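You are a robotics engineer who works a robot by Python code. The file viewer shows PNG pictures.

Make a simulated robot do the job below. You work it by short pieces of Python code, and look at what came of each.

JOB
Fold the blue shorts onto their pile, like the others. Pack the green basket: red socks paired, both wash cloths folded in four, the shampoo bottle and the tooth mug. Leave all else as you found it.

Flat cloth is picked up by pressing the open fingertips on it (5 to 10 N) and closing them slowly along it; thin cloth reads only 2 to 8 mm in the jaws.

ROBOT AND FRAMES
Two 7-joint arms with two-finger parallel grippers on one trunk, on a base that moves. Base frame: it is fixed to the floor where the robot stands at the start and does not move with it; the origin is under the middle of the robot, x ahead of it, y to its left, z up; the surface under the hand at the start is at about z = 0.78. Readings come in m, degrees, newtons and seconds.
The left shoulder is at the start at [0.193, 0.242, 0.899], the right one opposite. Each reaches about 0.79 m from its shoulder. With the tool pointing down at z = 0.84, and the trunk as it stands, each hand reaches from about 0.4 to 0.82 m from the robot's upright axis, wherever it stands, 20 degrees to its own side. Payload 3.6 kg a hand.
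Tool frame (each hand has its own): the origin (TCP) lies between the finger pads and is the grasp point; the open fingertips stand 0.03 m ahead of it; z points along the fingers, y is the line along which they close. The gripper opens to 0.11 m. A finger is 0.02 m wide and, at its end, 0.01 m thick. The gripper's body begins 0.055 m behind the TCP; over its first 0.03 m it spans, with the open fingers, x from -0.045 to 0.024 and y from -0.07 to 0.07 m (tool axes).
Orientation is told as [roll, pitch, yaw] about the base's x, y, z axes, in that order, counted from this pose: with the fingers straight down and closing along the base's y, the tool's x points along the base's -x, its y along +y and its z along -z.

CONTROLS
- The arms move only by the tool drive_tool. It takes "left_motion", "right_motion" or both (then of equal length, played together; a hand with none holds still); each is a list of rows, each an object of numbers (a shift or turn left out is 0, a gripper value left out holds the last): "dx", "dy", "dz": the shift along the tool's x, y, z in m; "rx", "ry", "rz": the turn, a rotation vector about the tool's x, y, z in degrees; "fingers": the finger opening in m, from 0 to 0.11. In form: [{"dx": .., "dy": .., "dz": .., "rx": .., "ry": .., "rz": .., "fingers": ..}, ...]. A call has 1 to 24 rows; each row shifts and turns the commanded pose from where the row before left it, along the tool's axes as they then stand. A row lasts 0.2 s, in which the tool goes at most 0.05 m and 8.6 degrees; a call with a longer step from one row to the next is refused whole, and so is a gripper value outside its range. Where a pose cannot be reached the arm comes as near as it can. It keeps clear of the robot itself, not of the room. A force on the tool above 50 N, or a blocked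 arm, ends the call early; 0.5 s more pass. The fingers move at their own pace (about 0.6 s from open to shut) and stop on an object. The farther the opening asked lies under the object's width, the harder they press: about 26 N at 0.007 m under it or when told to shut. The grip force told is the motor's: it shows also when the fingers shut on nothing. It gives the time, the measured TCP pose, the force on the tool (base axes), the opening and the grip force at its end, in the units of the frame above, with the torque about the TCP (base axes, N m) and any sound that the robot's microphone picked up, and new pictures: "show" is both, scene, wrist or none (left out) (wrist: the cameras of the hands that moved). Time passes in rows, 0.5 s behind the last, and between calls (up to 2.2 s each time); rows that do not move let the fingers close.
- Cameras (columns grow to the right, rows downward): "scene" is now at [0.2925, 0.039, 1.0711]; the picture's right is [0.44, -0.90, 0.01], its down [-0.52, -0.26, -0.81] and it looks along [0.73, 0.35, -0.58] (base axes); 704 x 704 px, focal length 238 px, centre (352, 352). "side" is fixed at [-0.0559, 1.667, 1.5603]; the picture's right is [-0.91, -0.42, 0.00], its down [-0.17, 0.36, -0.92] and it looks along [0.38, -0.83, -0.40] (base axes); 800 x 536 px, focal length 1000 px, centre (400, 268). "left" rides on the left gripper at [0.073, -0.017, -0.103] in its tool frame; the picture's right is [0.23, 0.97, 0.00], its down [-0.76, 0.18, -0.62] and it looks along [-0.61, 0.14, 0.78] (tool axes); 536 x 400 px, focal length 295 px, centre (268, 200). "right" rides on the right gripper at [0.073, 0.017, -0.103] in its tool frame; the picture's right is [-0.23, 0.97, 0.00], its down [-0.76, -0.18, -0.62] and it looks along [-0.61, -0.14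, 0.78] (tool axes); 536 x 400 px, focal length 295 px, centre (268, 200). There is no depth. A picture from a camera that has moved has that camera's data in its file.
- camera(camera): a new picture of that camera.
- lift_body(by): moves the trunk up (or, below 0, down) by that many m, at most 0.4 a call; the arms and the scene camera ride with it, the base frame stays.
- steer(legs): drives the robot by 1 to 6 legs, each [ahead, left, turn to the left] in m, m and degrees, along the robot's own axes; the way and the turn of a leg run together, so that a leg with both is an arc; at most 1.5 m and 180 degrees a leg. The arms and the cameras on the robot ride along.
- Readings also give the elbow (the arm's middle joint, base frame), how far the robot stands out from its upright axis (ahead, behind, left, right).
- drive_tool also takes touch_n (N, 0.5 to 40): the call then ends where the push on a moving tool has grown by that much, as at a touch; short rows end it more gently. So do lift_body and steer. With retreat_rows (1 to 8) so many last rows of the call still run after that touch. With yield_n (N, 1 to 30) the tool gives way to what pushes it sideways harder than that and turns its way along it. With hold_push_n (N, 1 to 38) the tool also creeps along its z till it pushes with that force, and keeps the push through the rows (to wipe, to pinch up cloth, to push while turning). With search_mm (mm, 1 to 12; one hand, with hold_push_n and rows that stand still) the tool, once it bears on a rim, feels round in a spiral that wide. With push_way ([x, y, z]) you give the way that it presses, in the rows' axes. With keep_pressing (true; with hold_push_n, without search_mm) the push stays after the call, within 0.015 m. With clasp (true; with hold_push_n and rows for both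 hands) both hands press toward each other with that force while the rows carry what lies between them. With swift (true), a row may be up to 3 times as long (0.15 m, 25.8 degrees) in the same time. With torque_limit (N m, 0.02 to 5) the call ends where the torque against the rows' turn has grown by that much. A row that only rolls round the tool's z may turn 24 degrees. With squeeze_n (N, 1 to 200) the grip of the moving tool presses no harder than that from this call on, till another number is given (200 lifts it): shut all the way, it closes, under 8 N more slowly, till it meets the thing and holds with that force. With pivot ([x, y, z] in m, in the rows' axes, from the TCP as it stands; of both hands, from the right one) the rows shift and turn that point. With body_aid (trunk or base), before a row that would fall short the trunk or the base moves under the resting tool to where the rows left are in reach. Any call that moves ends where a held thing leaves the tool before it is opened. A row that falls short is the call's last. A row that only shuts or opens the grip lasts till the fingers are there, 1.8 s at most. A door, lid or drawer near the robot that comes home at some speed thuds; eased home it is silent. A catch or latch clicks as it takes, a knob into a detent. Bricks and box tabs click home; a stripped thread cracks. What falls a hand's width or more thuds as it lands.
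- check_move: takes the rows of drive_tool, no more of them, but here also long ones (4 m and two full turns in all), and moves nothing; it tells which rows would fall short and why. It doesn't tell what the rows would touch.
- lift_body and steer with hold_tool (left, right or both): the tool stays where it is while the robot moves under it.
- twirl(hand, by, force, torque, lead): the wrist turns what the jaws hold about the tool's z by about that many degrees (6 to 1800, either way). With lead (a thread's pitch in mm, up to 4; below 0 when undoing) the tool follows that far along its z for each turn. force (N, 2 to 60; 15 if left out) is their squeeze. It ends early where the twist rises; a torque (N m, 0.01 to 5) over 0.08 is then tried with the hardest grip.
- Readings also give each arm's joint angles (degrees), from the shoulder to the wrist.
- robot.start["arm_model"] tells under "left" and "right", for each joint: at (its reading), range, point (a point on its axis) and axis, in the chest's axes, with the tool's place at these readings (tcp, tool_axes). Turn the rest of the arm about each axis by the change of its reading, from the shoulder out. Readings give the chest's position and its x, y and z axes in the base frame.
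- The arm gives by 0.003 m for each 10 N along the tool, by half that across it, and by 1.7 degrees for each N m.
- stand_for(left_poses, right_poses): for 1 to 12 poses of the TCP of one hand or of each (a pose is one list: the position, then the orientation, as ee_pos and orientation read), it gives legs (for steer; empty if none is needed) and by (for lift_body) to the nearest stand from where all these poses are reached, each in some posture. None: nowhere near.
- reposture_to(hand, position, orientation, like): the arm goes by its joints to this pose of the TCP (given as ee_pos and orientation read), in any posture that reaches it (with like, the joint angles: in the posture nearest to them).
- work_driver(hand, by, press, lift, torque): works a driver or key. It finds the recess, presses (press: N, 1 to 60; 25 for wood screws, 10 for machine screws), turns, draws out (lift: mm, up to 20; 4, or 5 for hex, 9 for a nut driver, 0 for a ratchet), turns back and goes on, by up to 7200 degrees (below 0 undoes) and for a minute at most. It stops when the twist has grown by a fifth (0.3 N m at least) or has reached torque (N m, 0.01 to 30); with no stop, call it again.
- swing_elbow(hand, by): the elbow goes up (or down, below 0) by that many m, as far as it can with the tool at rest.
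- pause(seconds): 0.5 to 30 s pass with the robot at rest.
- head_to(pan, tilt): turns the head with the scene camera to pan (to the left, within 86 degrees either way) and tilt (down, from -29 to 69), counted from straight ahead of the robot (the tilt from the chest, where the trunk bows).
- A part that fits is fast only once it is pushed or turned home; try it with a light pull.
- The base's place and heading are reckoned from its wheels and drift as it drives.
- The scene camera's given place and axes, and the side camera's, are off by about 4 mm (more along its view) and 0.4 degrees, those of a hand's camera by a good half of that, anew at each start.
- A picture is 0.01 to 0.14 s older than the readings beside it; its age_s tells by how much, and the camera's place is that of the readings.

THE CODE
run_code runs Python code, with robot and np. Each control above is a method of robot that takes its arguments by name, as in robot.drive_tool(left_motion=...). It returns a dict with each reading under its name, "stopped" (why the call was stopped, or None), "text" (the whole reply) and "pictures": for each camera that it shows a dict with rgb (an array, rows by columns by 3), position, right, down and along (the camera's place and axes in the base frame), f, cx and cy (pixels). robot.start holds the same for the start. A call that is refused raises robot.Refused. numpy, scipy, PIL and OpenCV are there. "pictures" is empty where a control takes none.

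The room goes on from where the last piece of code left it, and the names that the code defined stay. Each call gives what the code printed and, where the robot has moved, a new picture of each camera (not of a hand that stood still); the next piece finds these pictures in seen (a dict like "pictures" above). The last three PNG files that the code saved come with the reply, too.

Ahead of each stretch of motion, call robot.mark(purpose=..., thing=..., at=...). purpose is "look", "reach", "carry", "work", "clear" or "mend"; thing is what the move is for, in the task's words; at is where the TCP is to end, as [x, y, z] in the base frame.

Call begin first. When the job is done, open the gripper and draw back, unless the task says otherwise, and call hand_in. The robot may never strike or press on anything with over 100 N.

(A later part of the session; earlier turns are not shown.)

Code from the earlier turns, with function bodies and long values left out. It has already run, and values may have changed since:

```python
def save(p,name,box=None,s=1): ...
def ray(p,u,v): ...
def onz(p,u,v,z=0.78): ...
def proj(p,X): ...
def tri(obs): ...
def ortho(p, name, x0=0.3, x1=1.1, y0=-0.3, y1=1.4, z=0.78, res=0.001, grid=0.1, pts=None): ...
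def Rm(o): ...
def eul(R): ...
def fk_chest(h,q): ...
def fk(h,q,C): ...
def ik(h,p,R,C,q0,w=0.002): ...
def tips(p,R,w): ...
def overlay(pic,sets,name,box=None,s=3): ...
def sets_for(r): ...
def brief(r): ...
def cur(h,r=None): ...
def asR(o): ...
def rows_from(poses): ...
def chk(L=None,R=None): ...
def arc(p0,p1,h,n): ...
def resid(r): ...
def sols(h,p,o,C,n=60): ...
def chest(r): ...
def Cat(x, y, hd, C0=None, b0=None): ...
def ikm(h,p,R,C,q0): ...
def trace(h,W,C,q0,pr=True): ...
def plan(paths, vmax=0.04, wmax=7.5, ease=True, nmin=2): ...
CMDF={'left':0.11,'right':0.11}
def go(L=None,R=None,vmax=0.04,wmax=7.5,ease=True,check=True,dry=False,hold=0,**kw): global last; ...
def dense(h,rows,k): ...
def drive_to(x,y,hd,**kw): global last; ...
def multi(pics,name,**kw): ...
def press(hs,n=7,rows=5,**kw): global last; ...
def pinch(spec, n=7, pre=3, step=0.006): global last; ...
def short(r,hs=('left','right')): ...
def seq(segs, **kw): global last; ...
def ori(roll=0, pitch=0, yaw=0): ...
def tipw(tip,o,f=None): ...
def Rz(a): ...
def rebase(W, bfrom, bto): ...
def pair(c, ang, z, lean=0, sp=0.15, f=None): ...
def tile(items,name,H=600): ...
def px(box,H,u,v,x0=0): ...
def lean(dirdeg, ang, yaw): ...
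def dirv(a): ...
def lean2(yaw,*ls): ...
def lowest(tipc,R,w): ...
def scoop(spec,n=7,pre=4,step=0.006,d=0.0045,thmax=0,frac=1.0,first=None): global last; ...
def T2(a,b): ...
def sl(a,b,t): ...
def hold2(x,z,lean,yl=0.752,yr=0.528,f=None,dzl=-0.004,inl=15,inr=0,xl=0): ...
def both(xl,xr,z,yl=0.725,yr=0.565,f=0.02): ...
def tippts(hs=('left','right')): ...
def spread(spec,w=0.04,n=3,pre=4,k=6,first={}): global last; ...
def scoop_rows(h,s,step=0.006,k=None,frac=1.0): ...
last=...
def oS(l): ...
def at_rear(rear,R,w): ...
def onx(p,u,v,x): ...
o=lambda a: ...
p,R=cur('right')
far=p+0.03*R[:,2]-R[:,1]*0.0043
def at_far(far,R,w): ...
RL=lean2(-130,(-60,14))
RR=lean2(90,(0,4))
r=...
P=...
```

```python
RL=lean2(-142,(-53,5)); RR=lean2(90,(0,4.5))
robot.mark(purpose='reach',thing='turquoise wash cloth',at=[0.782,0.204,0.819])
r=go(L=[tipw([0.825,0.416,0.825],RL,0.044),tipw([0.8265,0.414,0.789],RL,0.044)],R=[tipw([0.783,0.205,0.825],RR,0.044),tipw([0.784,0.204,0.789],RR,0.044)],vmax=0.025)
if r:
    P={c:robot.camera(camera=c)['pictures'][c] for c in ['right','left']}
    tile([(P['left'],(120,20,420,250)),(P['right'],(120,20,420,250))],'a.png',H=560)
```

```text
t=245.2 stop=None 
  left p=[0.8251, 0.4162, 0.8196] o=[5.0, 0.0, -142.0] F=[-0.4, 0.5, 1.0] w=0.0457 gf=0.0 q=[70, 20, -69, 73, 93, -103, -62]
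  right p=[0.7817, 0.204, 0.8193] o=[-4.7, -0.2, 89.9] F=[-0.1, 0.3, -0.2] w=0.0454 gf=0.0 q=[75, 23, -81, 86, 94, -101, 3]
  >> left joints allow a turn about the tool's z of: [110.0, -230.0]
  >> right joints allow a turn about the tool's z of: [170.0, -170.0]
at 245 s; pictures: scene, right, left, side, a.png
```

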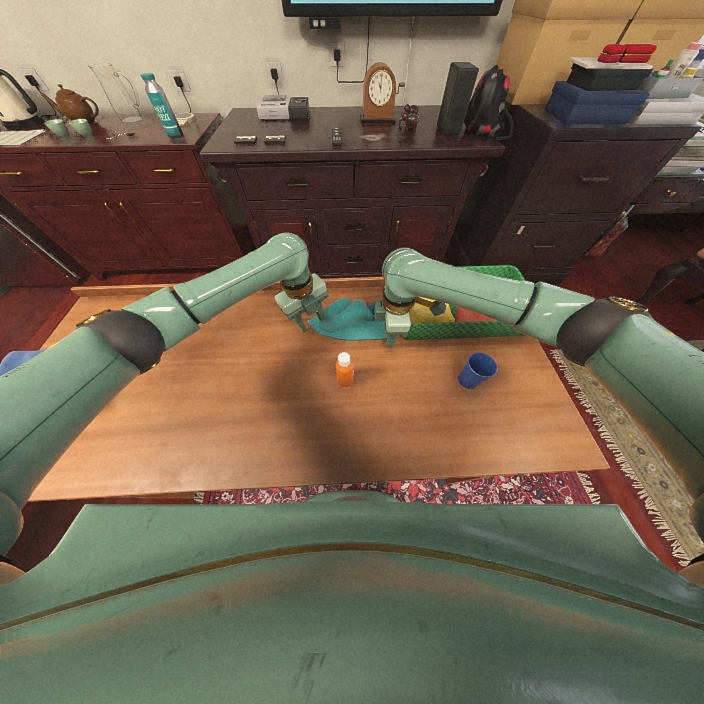

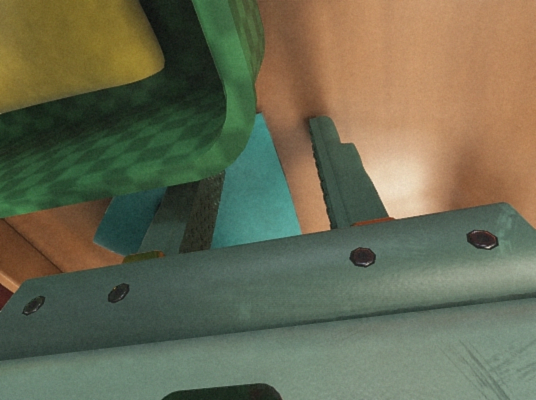

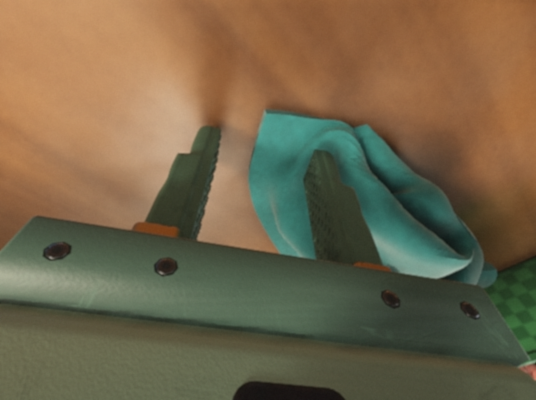

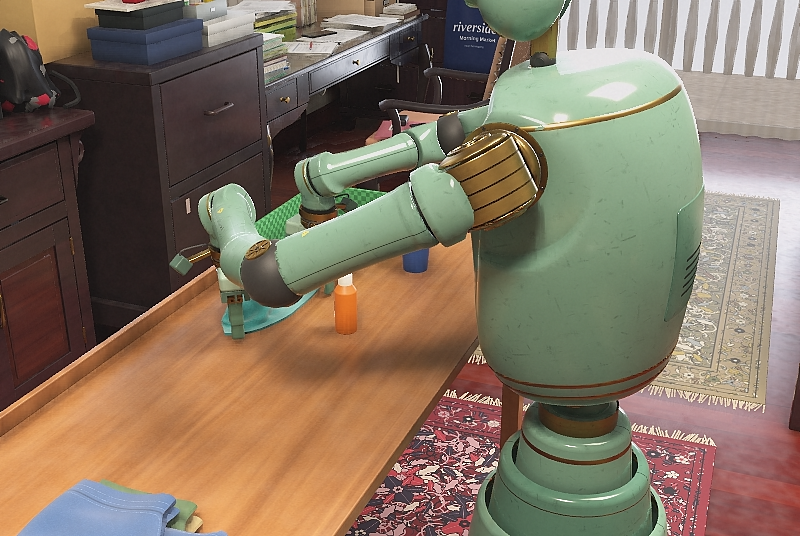

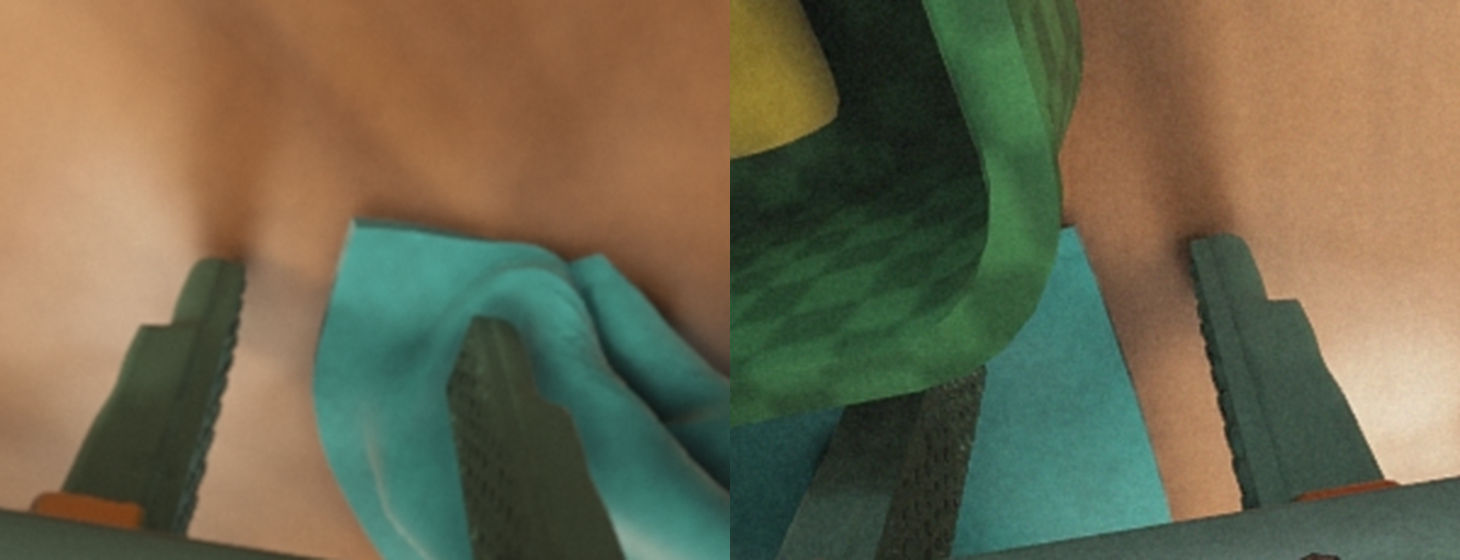

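```python
robot.mark(purpose='work',thing='turquoise wash cloth',at=[0.80,0.204,0.814])
CMDF['left']=CMDF['right']=0.045
r=scoop({'left':1,'right':-1},n=7,pre=4)
P={c:robot.camera(camera=c)['pictures'][c] for c in ['right','left']}
tile([(P['left'],(120,20,420,250)),(P['right'],(120,20,420,250))],'a.png',H=560)
```

```text
t=252.9 stop=None 
  left p=[0.8368, 0.4011, 0.8159] o=[4.9, -0.1, -141.8] F=[-1.5, 1.4, 7.7] w=0.0072 gf=11.4 q=[71, 16, -69, 66, 92, -102, -64]
  right p=[0.801, 0.2042, 0.8146] o=[-5.1, -0.5, 90.0] F=[-0.9, 0.8, 7.7] w=0.0058 gf=4.6 q=[74, 21, -80, 79, 93, -99, -2]
  >> left_mean force: [-1.14, 1.32, 6.64]
  >> right_mean force: [-0.96, 0.83, 7.04]
  >> left joints allow a turn about the tool's z of: [100.0, -230.0]
  >> right joints allow a turn about the tool's z of: [170.0, -170.0]
at 253 s; pictures: scene, right, left, side, a.png
```

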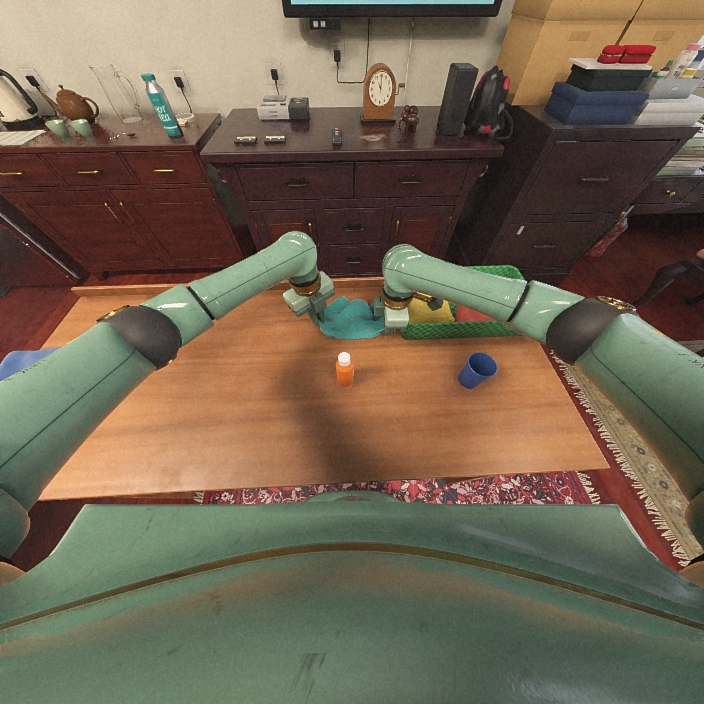

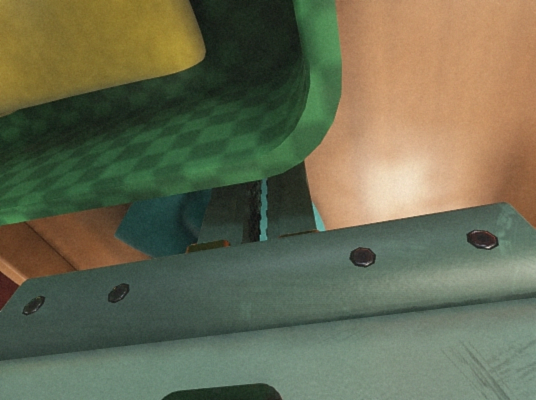

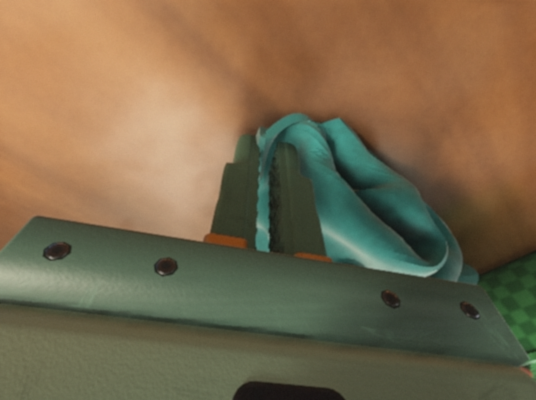

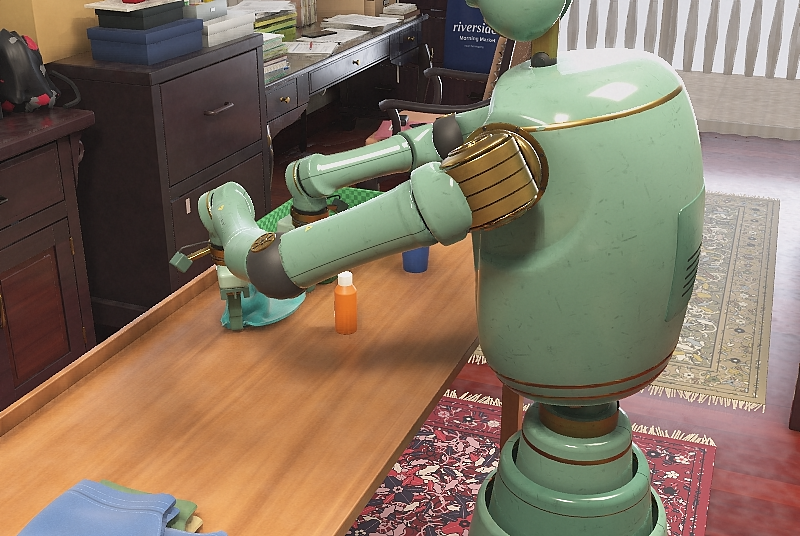

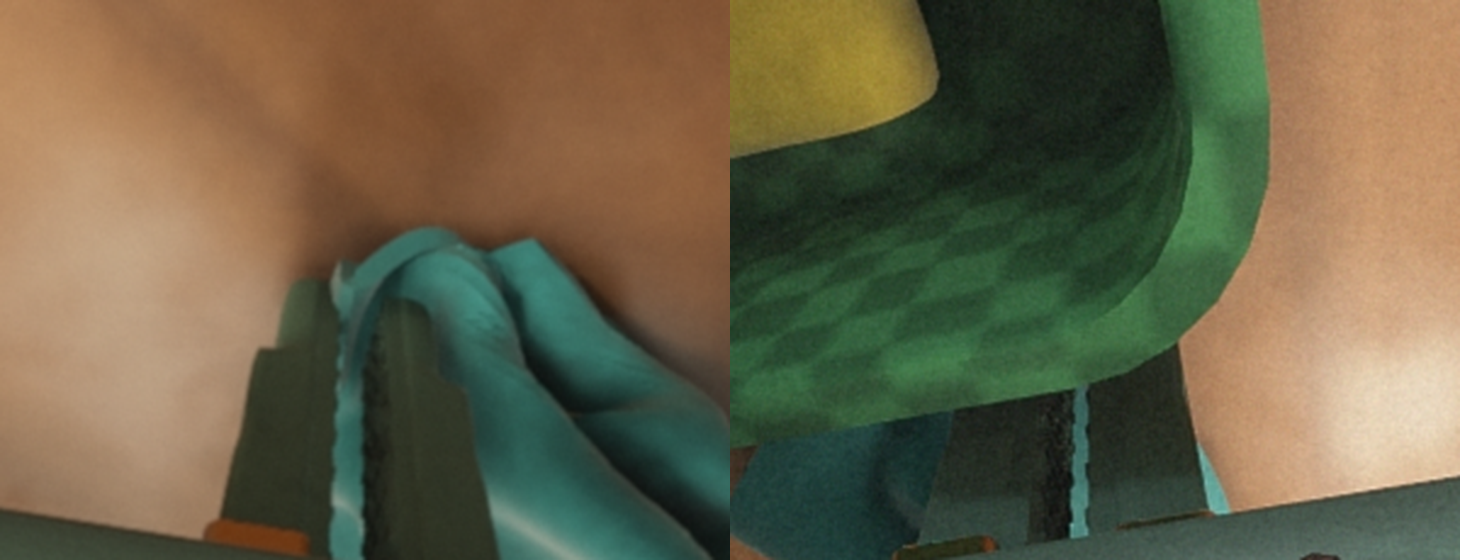

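```python
robot.mark(purpose='carry',thing='turquoise wash cloth',at=[0.785,0.235,1.08])
def H(x,z,lean,yl,yr,f=None,yawl=-90,xl=0,dzl=0):
    return (tipw([x+xl,yl,z+dzl],lean2(yawl,(0,lean)),f),tipw([x,yr,z],lean2(90,(0,lean)),f))
Ls=[tipw([0.836,0.404,0.815],lean2(-138,(-53,5))),tipw([0.82,0.422,0.89],lean2(-115,(-25,6))),tipw([0.80,0.44,0.98],lean2(-97,(0,8))),tipw([0.79,0.45,1.05],lean2(-90,(0,10)))]
Rs=[tipw([0.803,0.208,0.815],RR),tipw([0.802,0.217,0.89],lean2(90,(0,6))),tipw([0.795,0.228,0.98],lean2(90,(0,8))),tipw([0.79,0.235,1.05],lean2(90,(0,10)))]
r=go(L=Ls,R=Rs,vmax=0.03)
if r:
    P={c:robot.camera(camera=c)['pictures'][c] for c in ['scene','side','right','left']}
    c=np.array([0.79,0.34,0.93])
    u,v=proj(P['side'],c);u2,v2=proj(P['scene'],c)
    tile([(P['side'],(int(u-100),int(v-120),int(u+100),int(v+120))),(P['scene'],(int(u2-90),int(v2-80),int(u2+90),int(v2+80)))],'a.png',H=700)
```

```text
t=255.6 stop=None 
  left p=[0.7857, 0.4492, 1.0756] o=[10.0, 0.1, -90.2] F=[0.0, 0.2, -0.5] w=0.0068 gf=9.9 q=[105, 33, -79, 97, 130, -123, 16]
  right p=[0.7877, 0.236, 1.0766] o=[-9.4, 0.2, 90.1] F=[0.0, 0.2, -0.4] w=0.0058 gf=4.6 q=[107, 20, -81, 89, 129, -122, 20]
  >> left joints allow a turn about the tool's z of: [210.0, -200.0]
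  >> right joints allow a turn about the tool's z of: [200.0, -220.0]
at 256 s; pictures: scene, right, left, side, a.png
```

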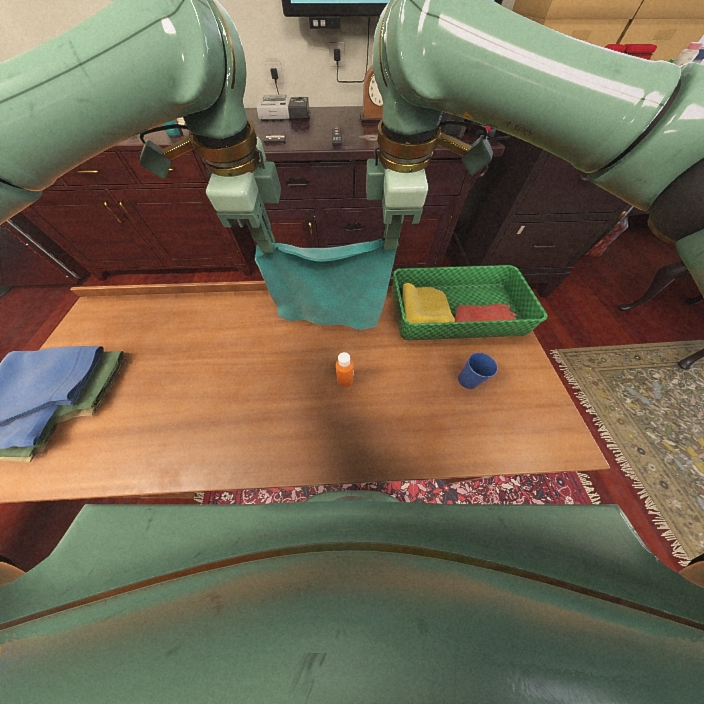

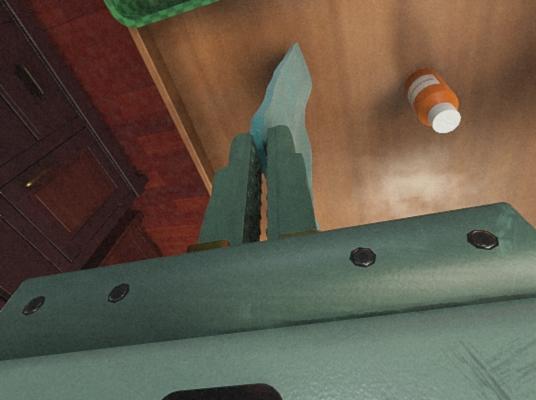

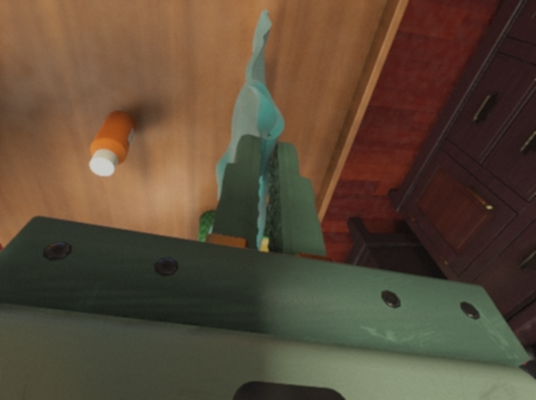

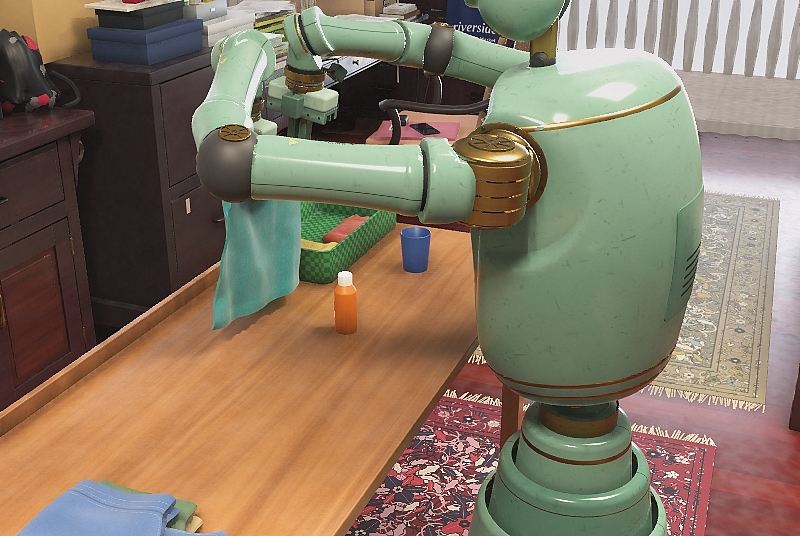

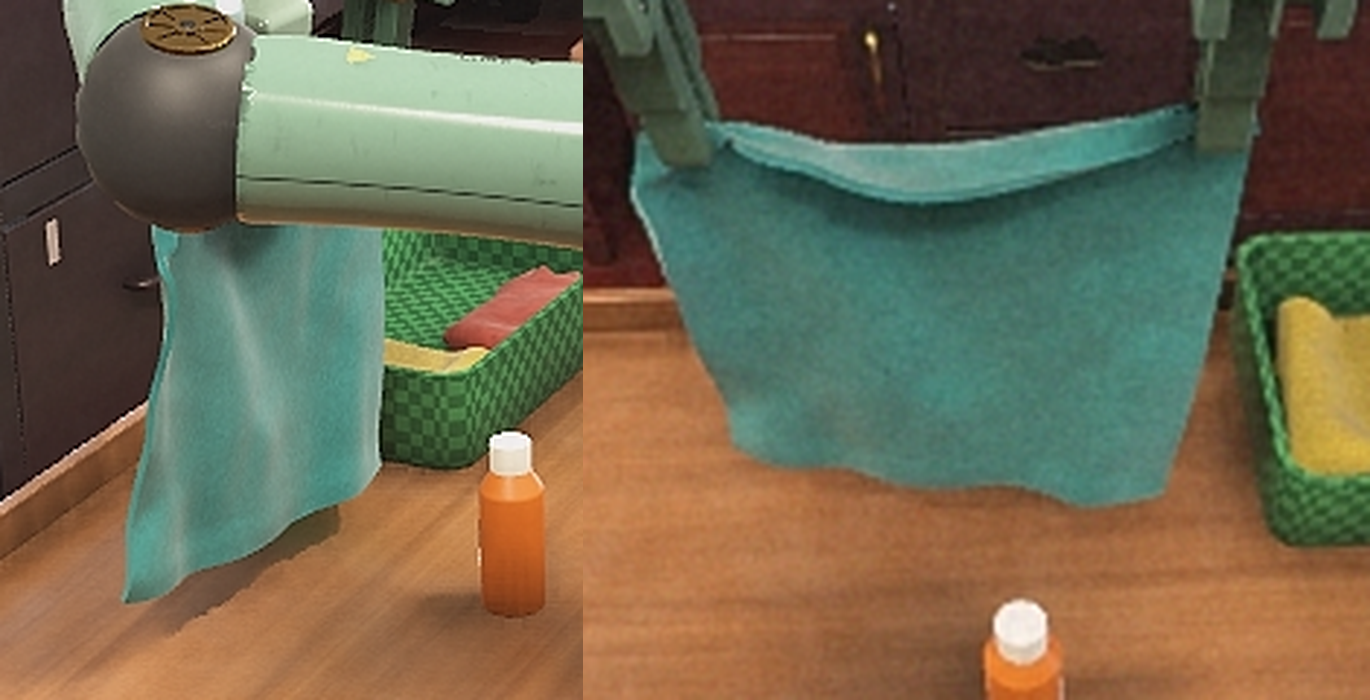

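```python
print('BL',tri([(P['left'],265,11),(P['side'],213.5,329),(P['scene'],278,315)]))
print('BR',tri([(P['right'],296,43),(P['scene'],377,327)]))
for uv in [(278,315),(300,321),(330,325),(358,329),(377,327),(256,246),(398,244)]: print(uv,np.round(onx(P['scene'],*uv,0.792),3))
b0=last['robot x, y, heading'];b1=[0.24,0.50,0]
yl,yr=0.708,0.49
W=[H(0.63,1.04,5,yl,yr),H(0.70,0.95,10,yl,yr),H(0.775,0.875,15,yl,yr),H(0.72,0.88,25,yl,yr),H(0.655,0.80,30,yl,yr)]
chk(L=rebase([w[0] for w in W],b1,b0),R=rebase([w[1] for w in W],b1,b0))
```

```text
BL (array([0.8150353 , 0.48830359, 0.83429577]), [array([-1.1, -3. ]), array([-1.4, -1.4]), array([1.1, 0.7])])
BR (array([0.80090801, 0.23543244, 0.80455077]), [array([-0.,  0.]), array([0., 0.])])
(278, 315) [0.792 0.48  0.864]
(300, 321) [0.792 0.431 0.841]
(330, 325) [0.792 0.358 0.825]
(358, 329) [0.792 0.286 0.808]
(377, 327) [0.792 0.237 0.816]
(256, 246) [0.792 0.47  1.047]
(398, 244) [0.792 0.221 1.05 ]
every row is in reach
at 258 s; pictures: scene, side
```

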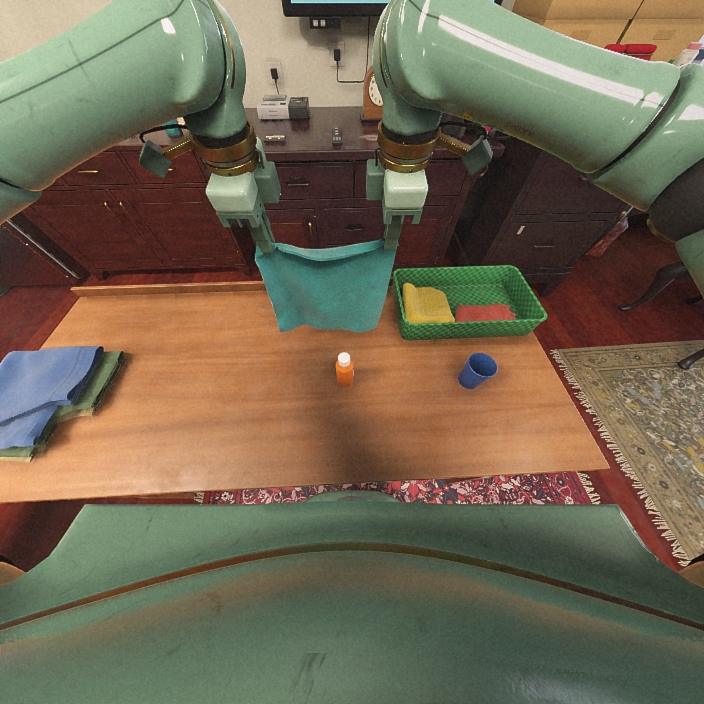

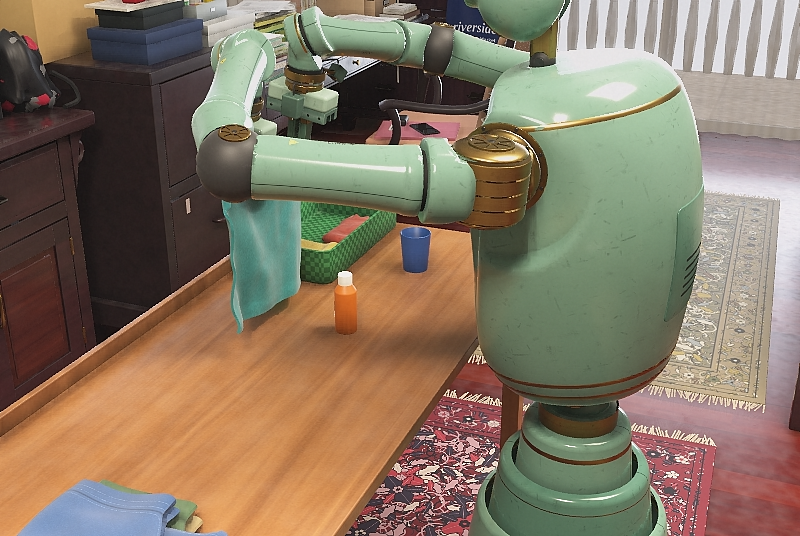

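```python
P={c:robot.camera(camera=c)['pictures'][c] for c in ['scene','side','right','left']}
tile([(P['side'],(200,190,330,350)),(P['scene'],(245,230,410,345))],'a.png',H=700)
tile([(P['left'],(180,0,340,200)),(P['right'],(200,0,360,200))],'b.png',H=700)
```

```text
at 260 s; pictures: a.png, b.png
```

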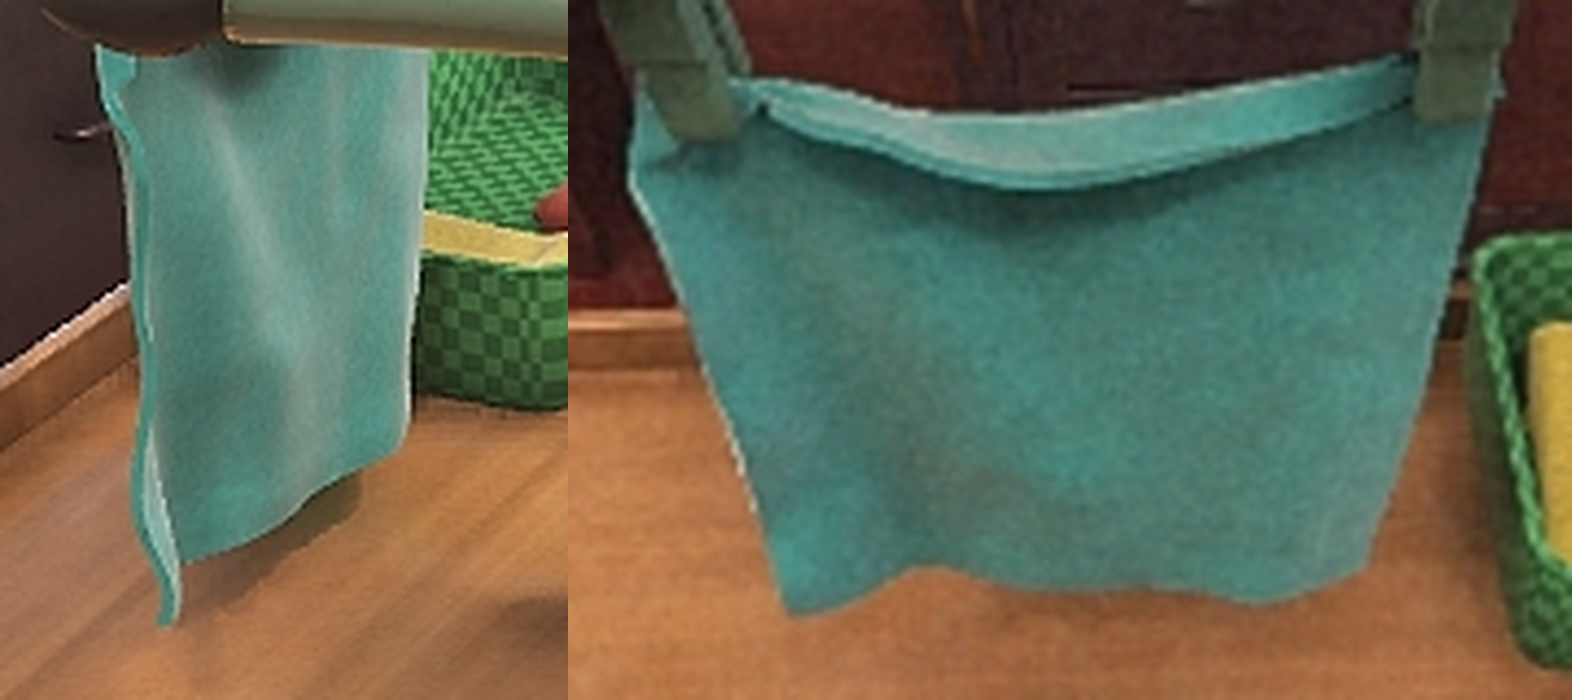

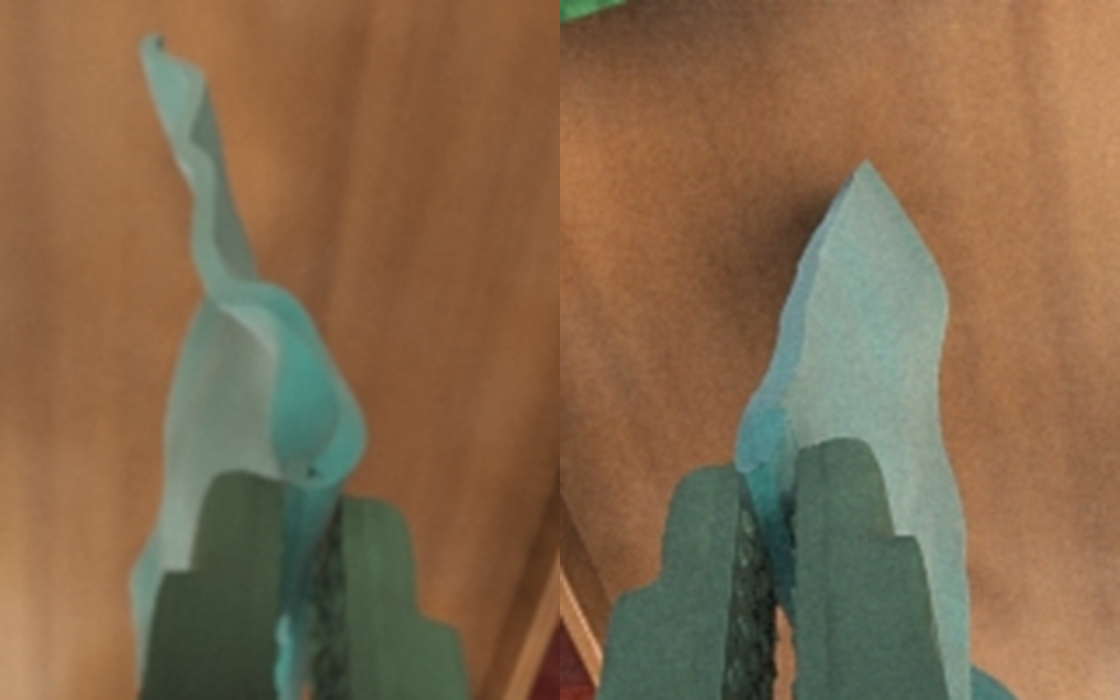

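```python
print('BL',tri([(P['left'],223.4,10),(P['side'],238.2,332.9),(P['scene'],281.1,330.9)]))
print('BR',tri([(P['right'],287.4,45.7),(P['scene'],376.1,323.3)]))
print([np.round(np.array(cur(h)[0])+0.03*cur(h)[1][:,2],4) for h in ('left','right')])
for uv in [(256,246),(255.2,259.5),(398.7,245.5)]: print(uv,np.round(onx(P['scene'],*uv,0.792),3))
save(P['scene'],'a.png',(245,225,300,275),14)
```

```text
BL (array([0.77439171, 0.47782825, 0.82717404]), [array([-2.8, -0.4]), array([-0.8,  0.8]), array([ 0.4, -0.9])])
BR (array([0.81099939, 0.23669083, 0.8066761 ]), [array([-0.2,  0.9]), array([0.3, 0.2])])
[array([0.7909, 0.4492, 1.0461]), array([0.7926, 0.2359, 1.047 ])]
(256, 246) [0.792 0.47  1.047]
(255.2, 259.5) [0.792 0.481 1.019]
(398.7, 245.5) [0.792 0.22  1.047]
at 260 s; pictures: a.png
```

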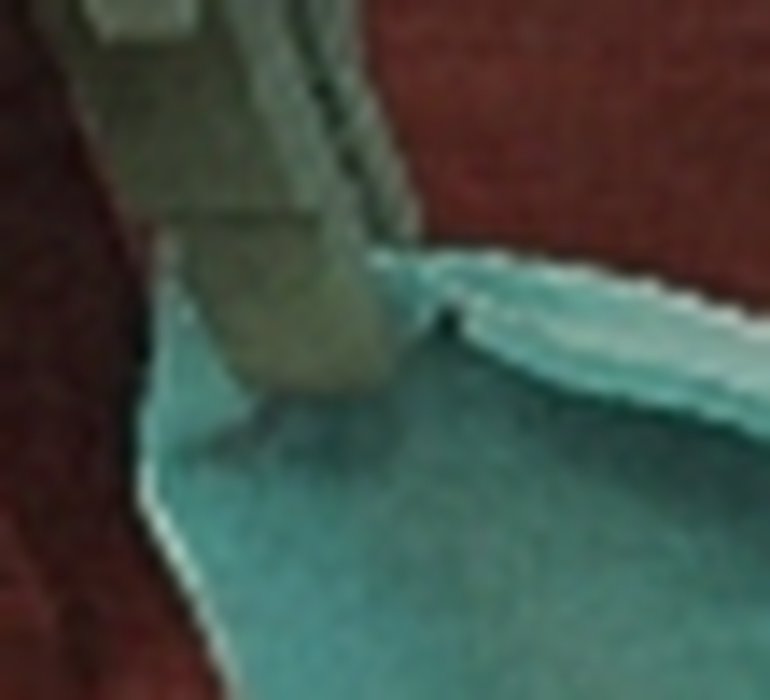

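```python
robot.mark(purpose='carry',thing='turquoise wash cloth',at=[0.60,0.49,1.07])
r=drive_to(0.24,0.505,0)
yl,yr=0.708,0.491
def H2(x,z,lean,**k): return H(x,z,lean,yl,yr,dzl=-0.017,**k)
W=[H(0.70,1.048,8,0.675,0.459,dzl=-0.01),H2(0.605,1.042,5)]
r=go(L=[w[0] for w in W],R=[w[1] for w in W],vmax=0.028)
P={c:robot.camera(camera=c)['pictures'][c] for c in ['scene','side']}
```

```text
t=261.9 stop=None 
  left p=[0.773, 0.6457, 1.0758] o=[10.0, 0.1, -90.2] F=[0.2, 0.4, -0.5] w=0.0068 gf=10.5 q=[105, 33, -79, 97, 130, -123, 16]
  right p=[0.7755, 0.432, 1.076] o=[-9.4, 0.1, 90.1] F=[-0.3, 0.3, -0.2] w=0.0058 gf=5.1 q=[107, 20, -81, 89, 129, -122, 20]
  base [0.2408, 0.5018, -0.2]
t=263.9 stop=None 
  left p=[0.602, 0.7096, 1.055] o=[5.0, -0.1, -90.0] F=[0.1, -0.2, -0.4] w=0.0068 gf=10.0 q=[110, 57, -82, 136, 141, -118, 30]
  right p=[0.6017, 0.4919, 1.0714] o=[-5.3, 0.3, 90.1] F=[-0.1, 0.7, -0.5] w=0.0058 gf=4.3 q=[116, 15, -86, 116, 139, -112, 49]
  >> left joints allow a turn about the tool's z of: [230.0, -180.0]
  >> right joints allow a turn about the tool's z of: [180.0, -260.0]
at 264 s; pictures: scene, right, left, side
```

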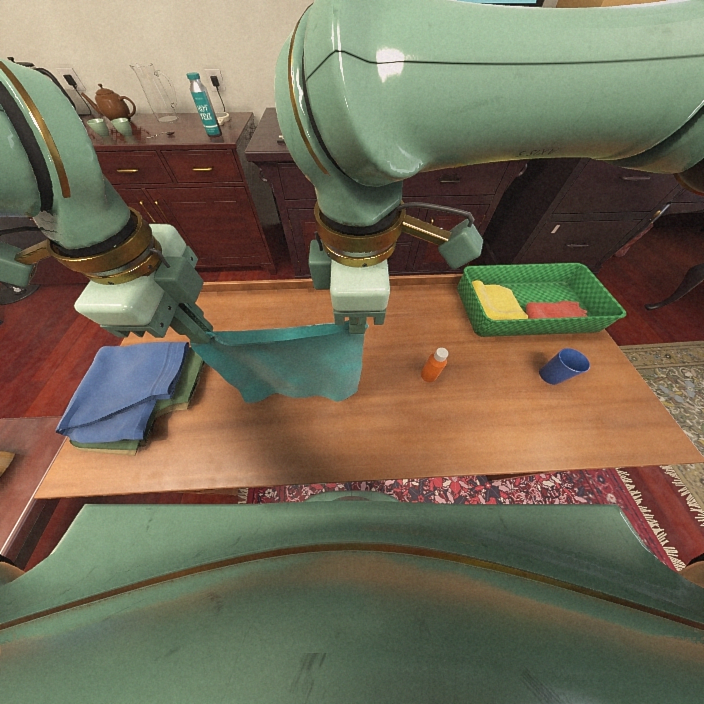

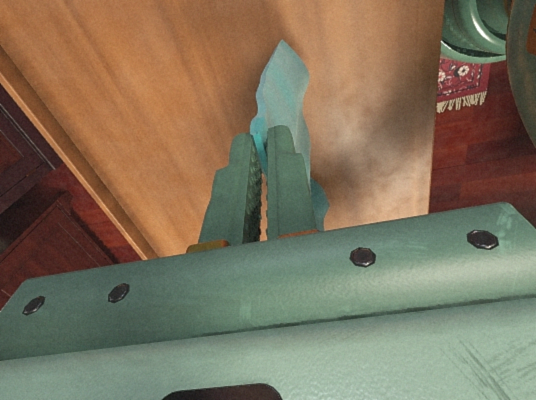

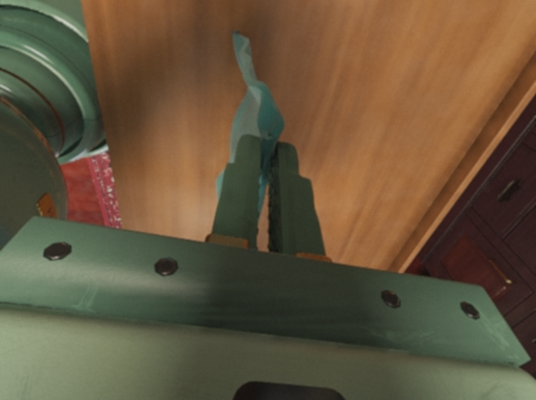

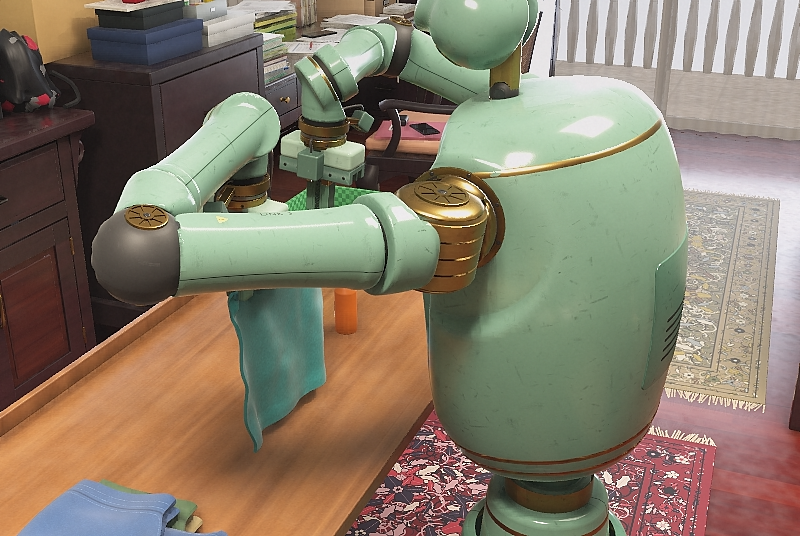

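```python
robot.mark(purpose='work',thing='turquoise wash cloth',at=[0.765,0.49,0.922])
W=[H2(0.622,1.024,6),H2(0.668,1.003,8),H2(0.722,0.954,11),H2(0.772,0.895,15)]
r=go(L=[w[0] for w in W],R=[w[1] for w in W],vmax=0.02)
P={c:robot.camera(camera=c)['pictures'][c] for c in ['scene','side','right','left']}
multi([P['scene'],P['left'],P['right']],'a.png',x0=0.56,x1=0.84,y0=0.44,y1=0.76,res=0.0006,grid=0.02,z=0.785,pts=tippts())
```

```text
t=267.0 stop=None 
  left p=[0.7641, 0.7083, 0.9064] o=[14.9, 0.1, -90.0] F=[0.1, 0.5, -0.3] w=0.0065 gf=9.8 q=[80, 46, -78, 108, 95, -102, 3]
  right p=[0.764, 0.4915, 0.9238] o=[-14.6, 0.0, 89.9] F=[-0.4, 0.3, -0.2] w=0.0058 gf=4.9 q=[90, 13, -87, 91, 100, -107, 22]
  >> left joints allow a turn about the tool's z of: [170.0, -170.0]
  >> right joints allow a turn about the tool's z of: [150.0, -190.0]
at 267 s; pictures: scene, right, left, side, a.png
```

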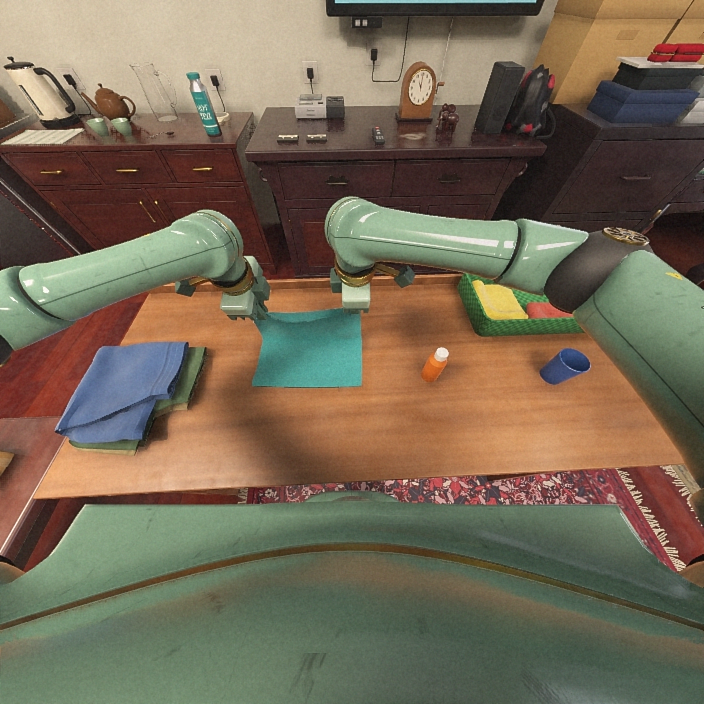

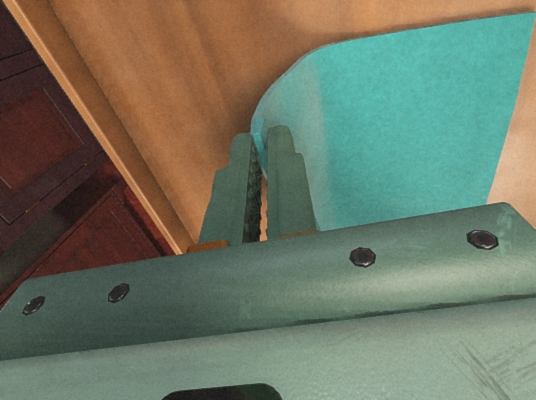

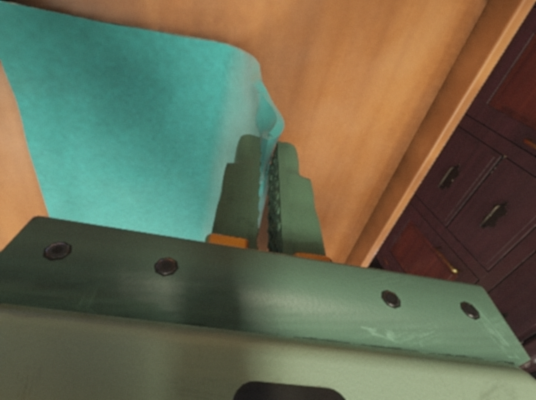

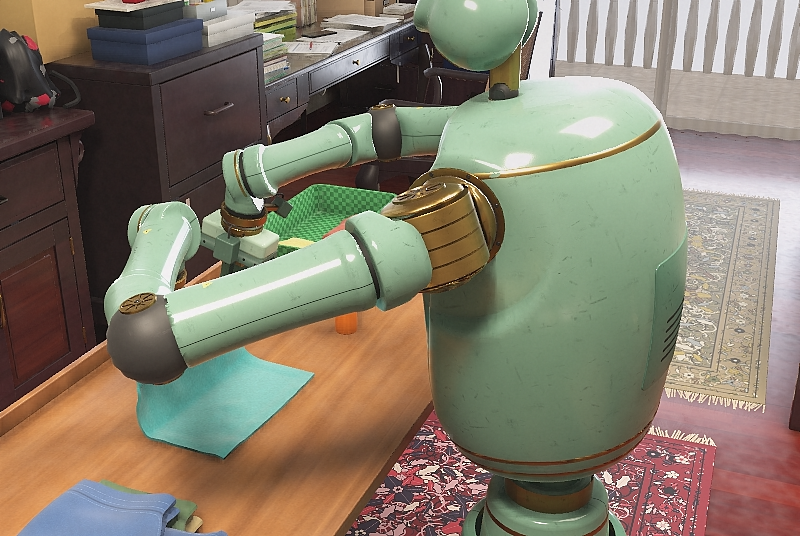

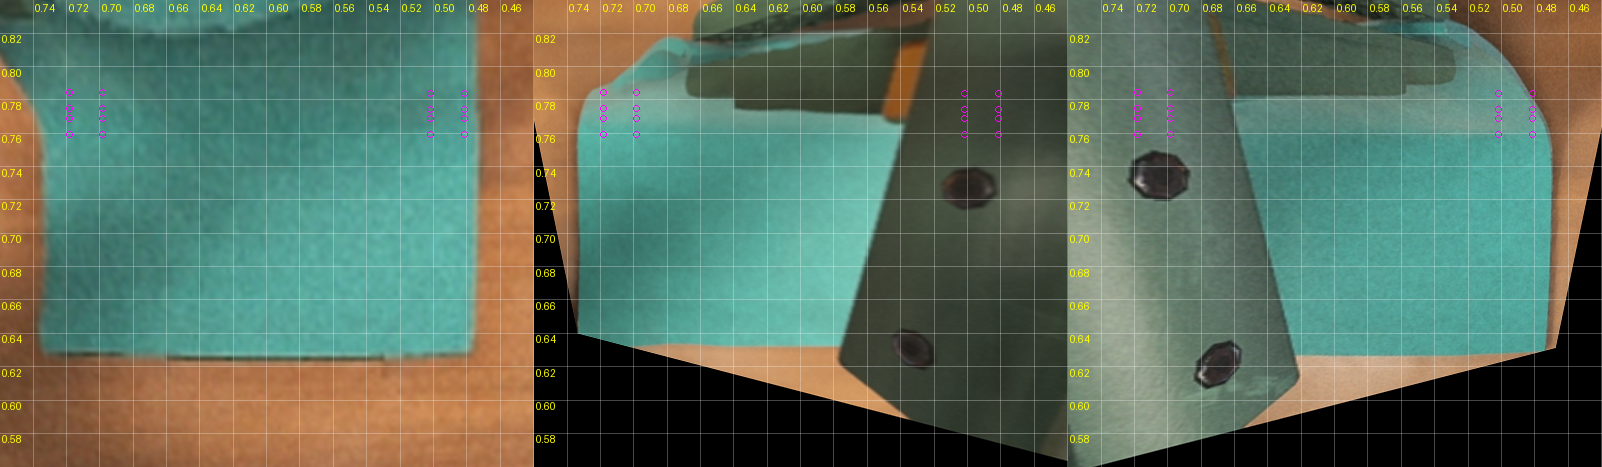

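```python
robot.mark(purpose='work',thing='turquoise wash cloth',at=[0.636,0.491,0.824])
Rp=[(0.752,0.895,17),(0.7045,0.881,22),(0.672,0.850,26),(0.657,0.818,28),(0.651,0.799,28)]
Lp=[(0.755,0.878,17),(0.715,0.866,22),(0.688,0.840,26),(0.675,0.814,28),(0.669,0.799,28)]
r=go(L=[tipw([x,0.710,z],lean2(-90,(0,a))) for x,z,a in Lp],R=[tipw([x,0.491,z],lean2(90,(0,a))) for x,z,a in Rp],vmax=0.018)
P={c:robot.camera(camera=c)['pictures'][c] for c in ['scene','side','right','left']}
multi([P['scene'],P['left'],P['right']],'a.png',x0=0.56,x1=0.84,y0=0.44,y1=0.76,res=0.0006,grid=0.02,z=0.787,pts=tippts())
```

```text
t=269.7 stop=None 
  left p=[0.6548, 0.7093, 0.8256] o=[28.0, 0.0, -90.0] F=[0.7, 1.0, 0.0] w=0.0065 gf=10.0 q=[62, 56, -86, 132, 56, -94, 20]
  right p=[0.6369, 0.4914, 0.8256] o=[-28.1, -0.3, 90.0] F=[-0.4, 0.3, 0.2] w=0.0058 gf=4.5 q=[79, 14, -105, 116, 72, -111, 55]
  >> left joints allow a turn about the tool's z of: [220.0, -220.0]
  >> right joints allow a turn about the tool's z of: [170.0, -240.0]
at 270 s; pictures: scene, right, left, side, a.png
```

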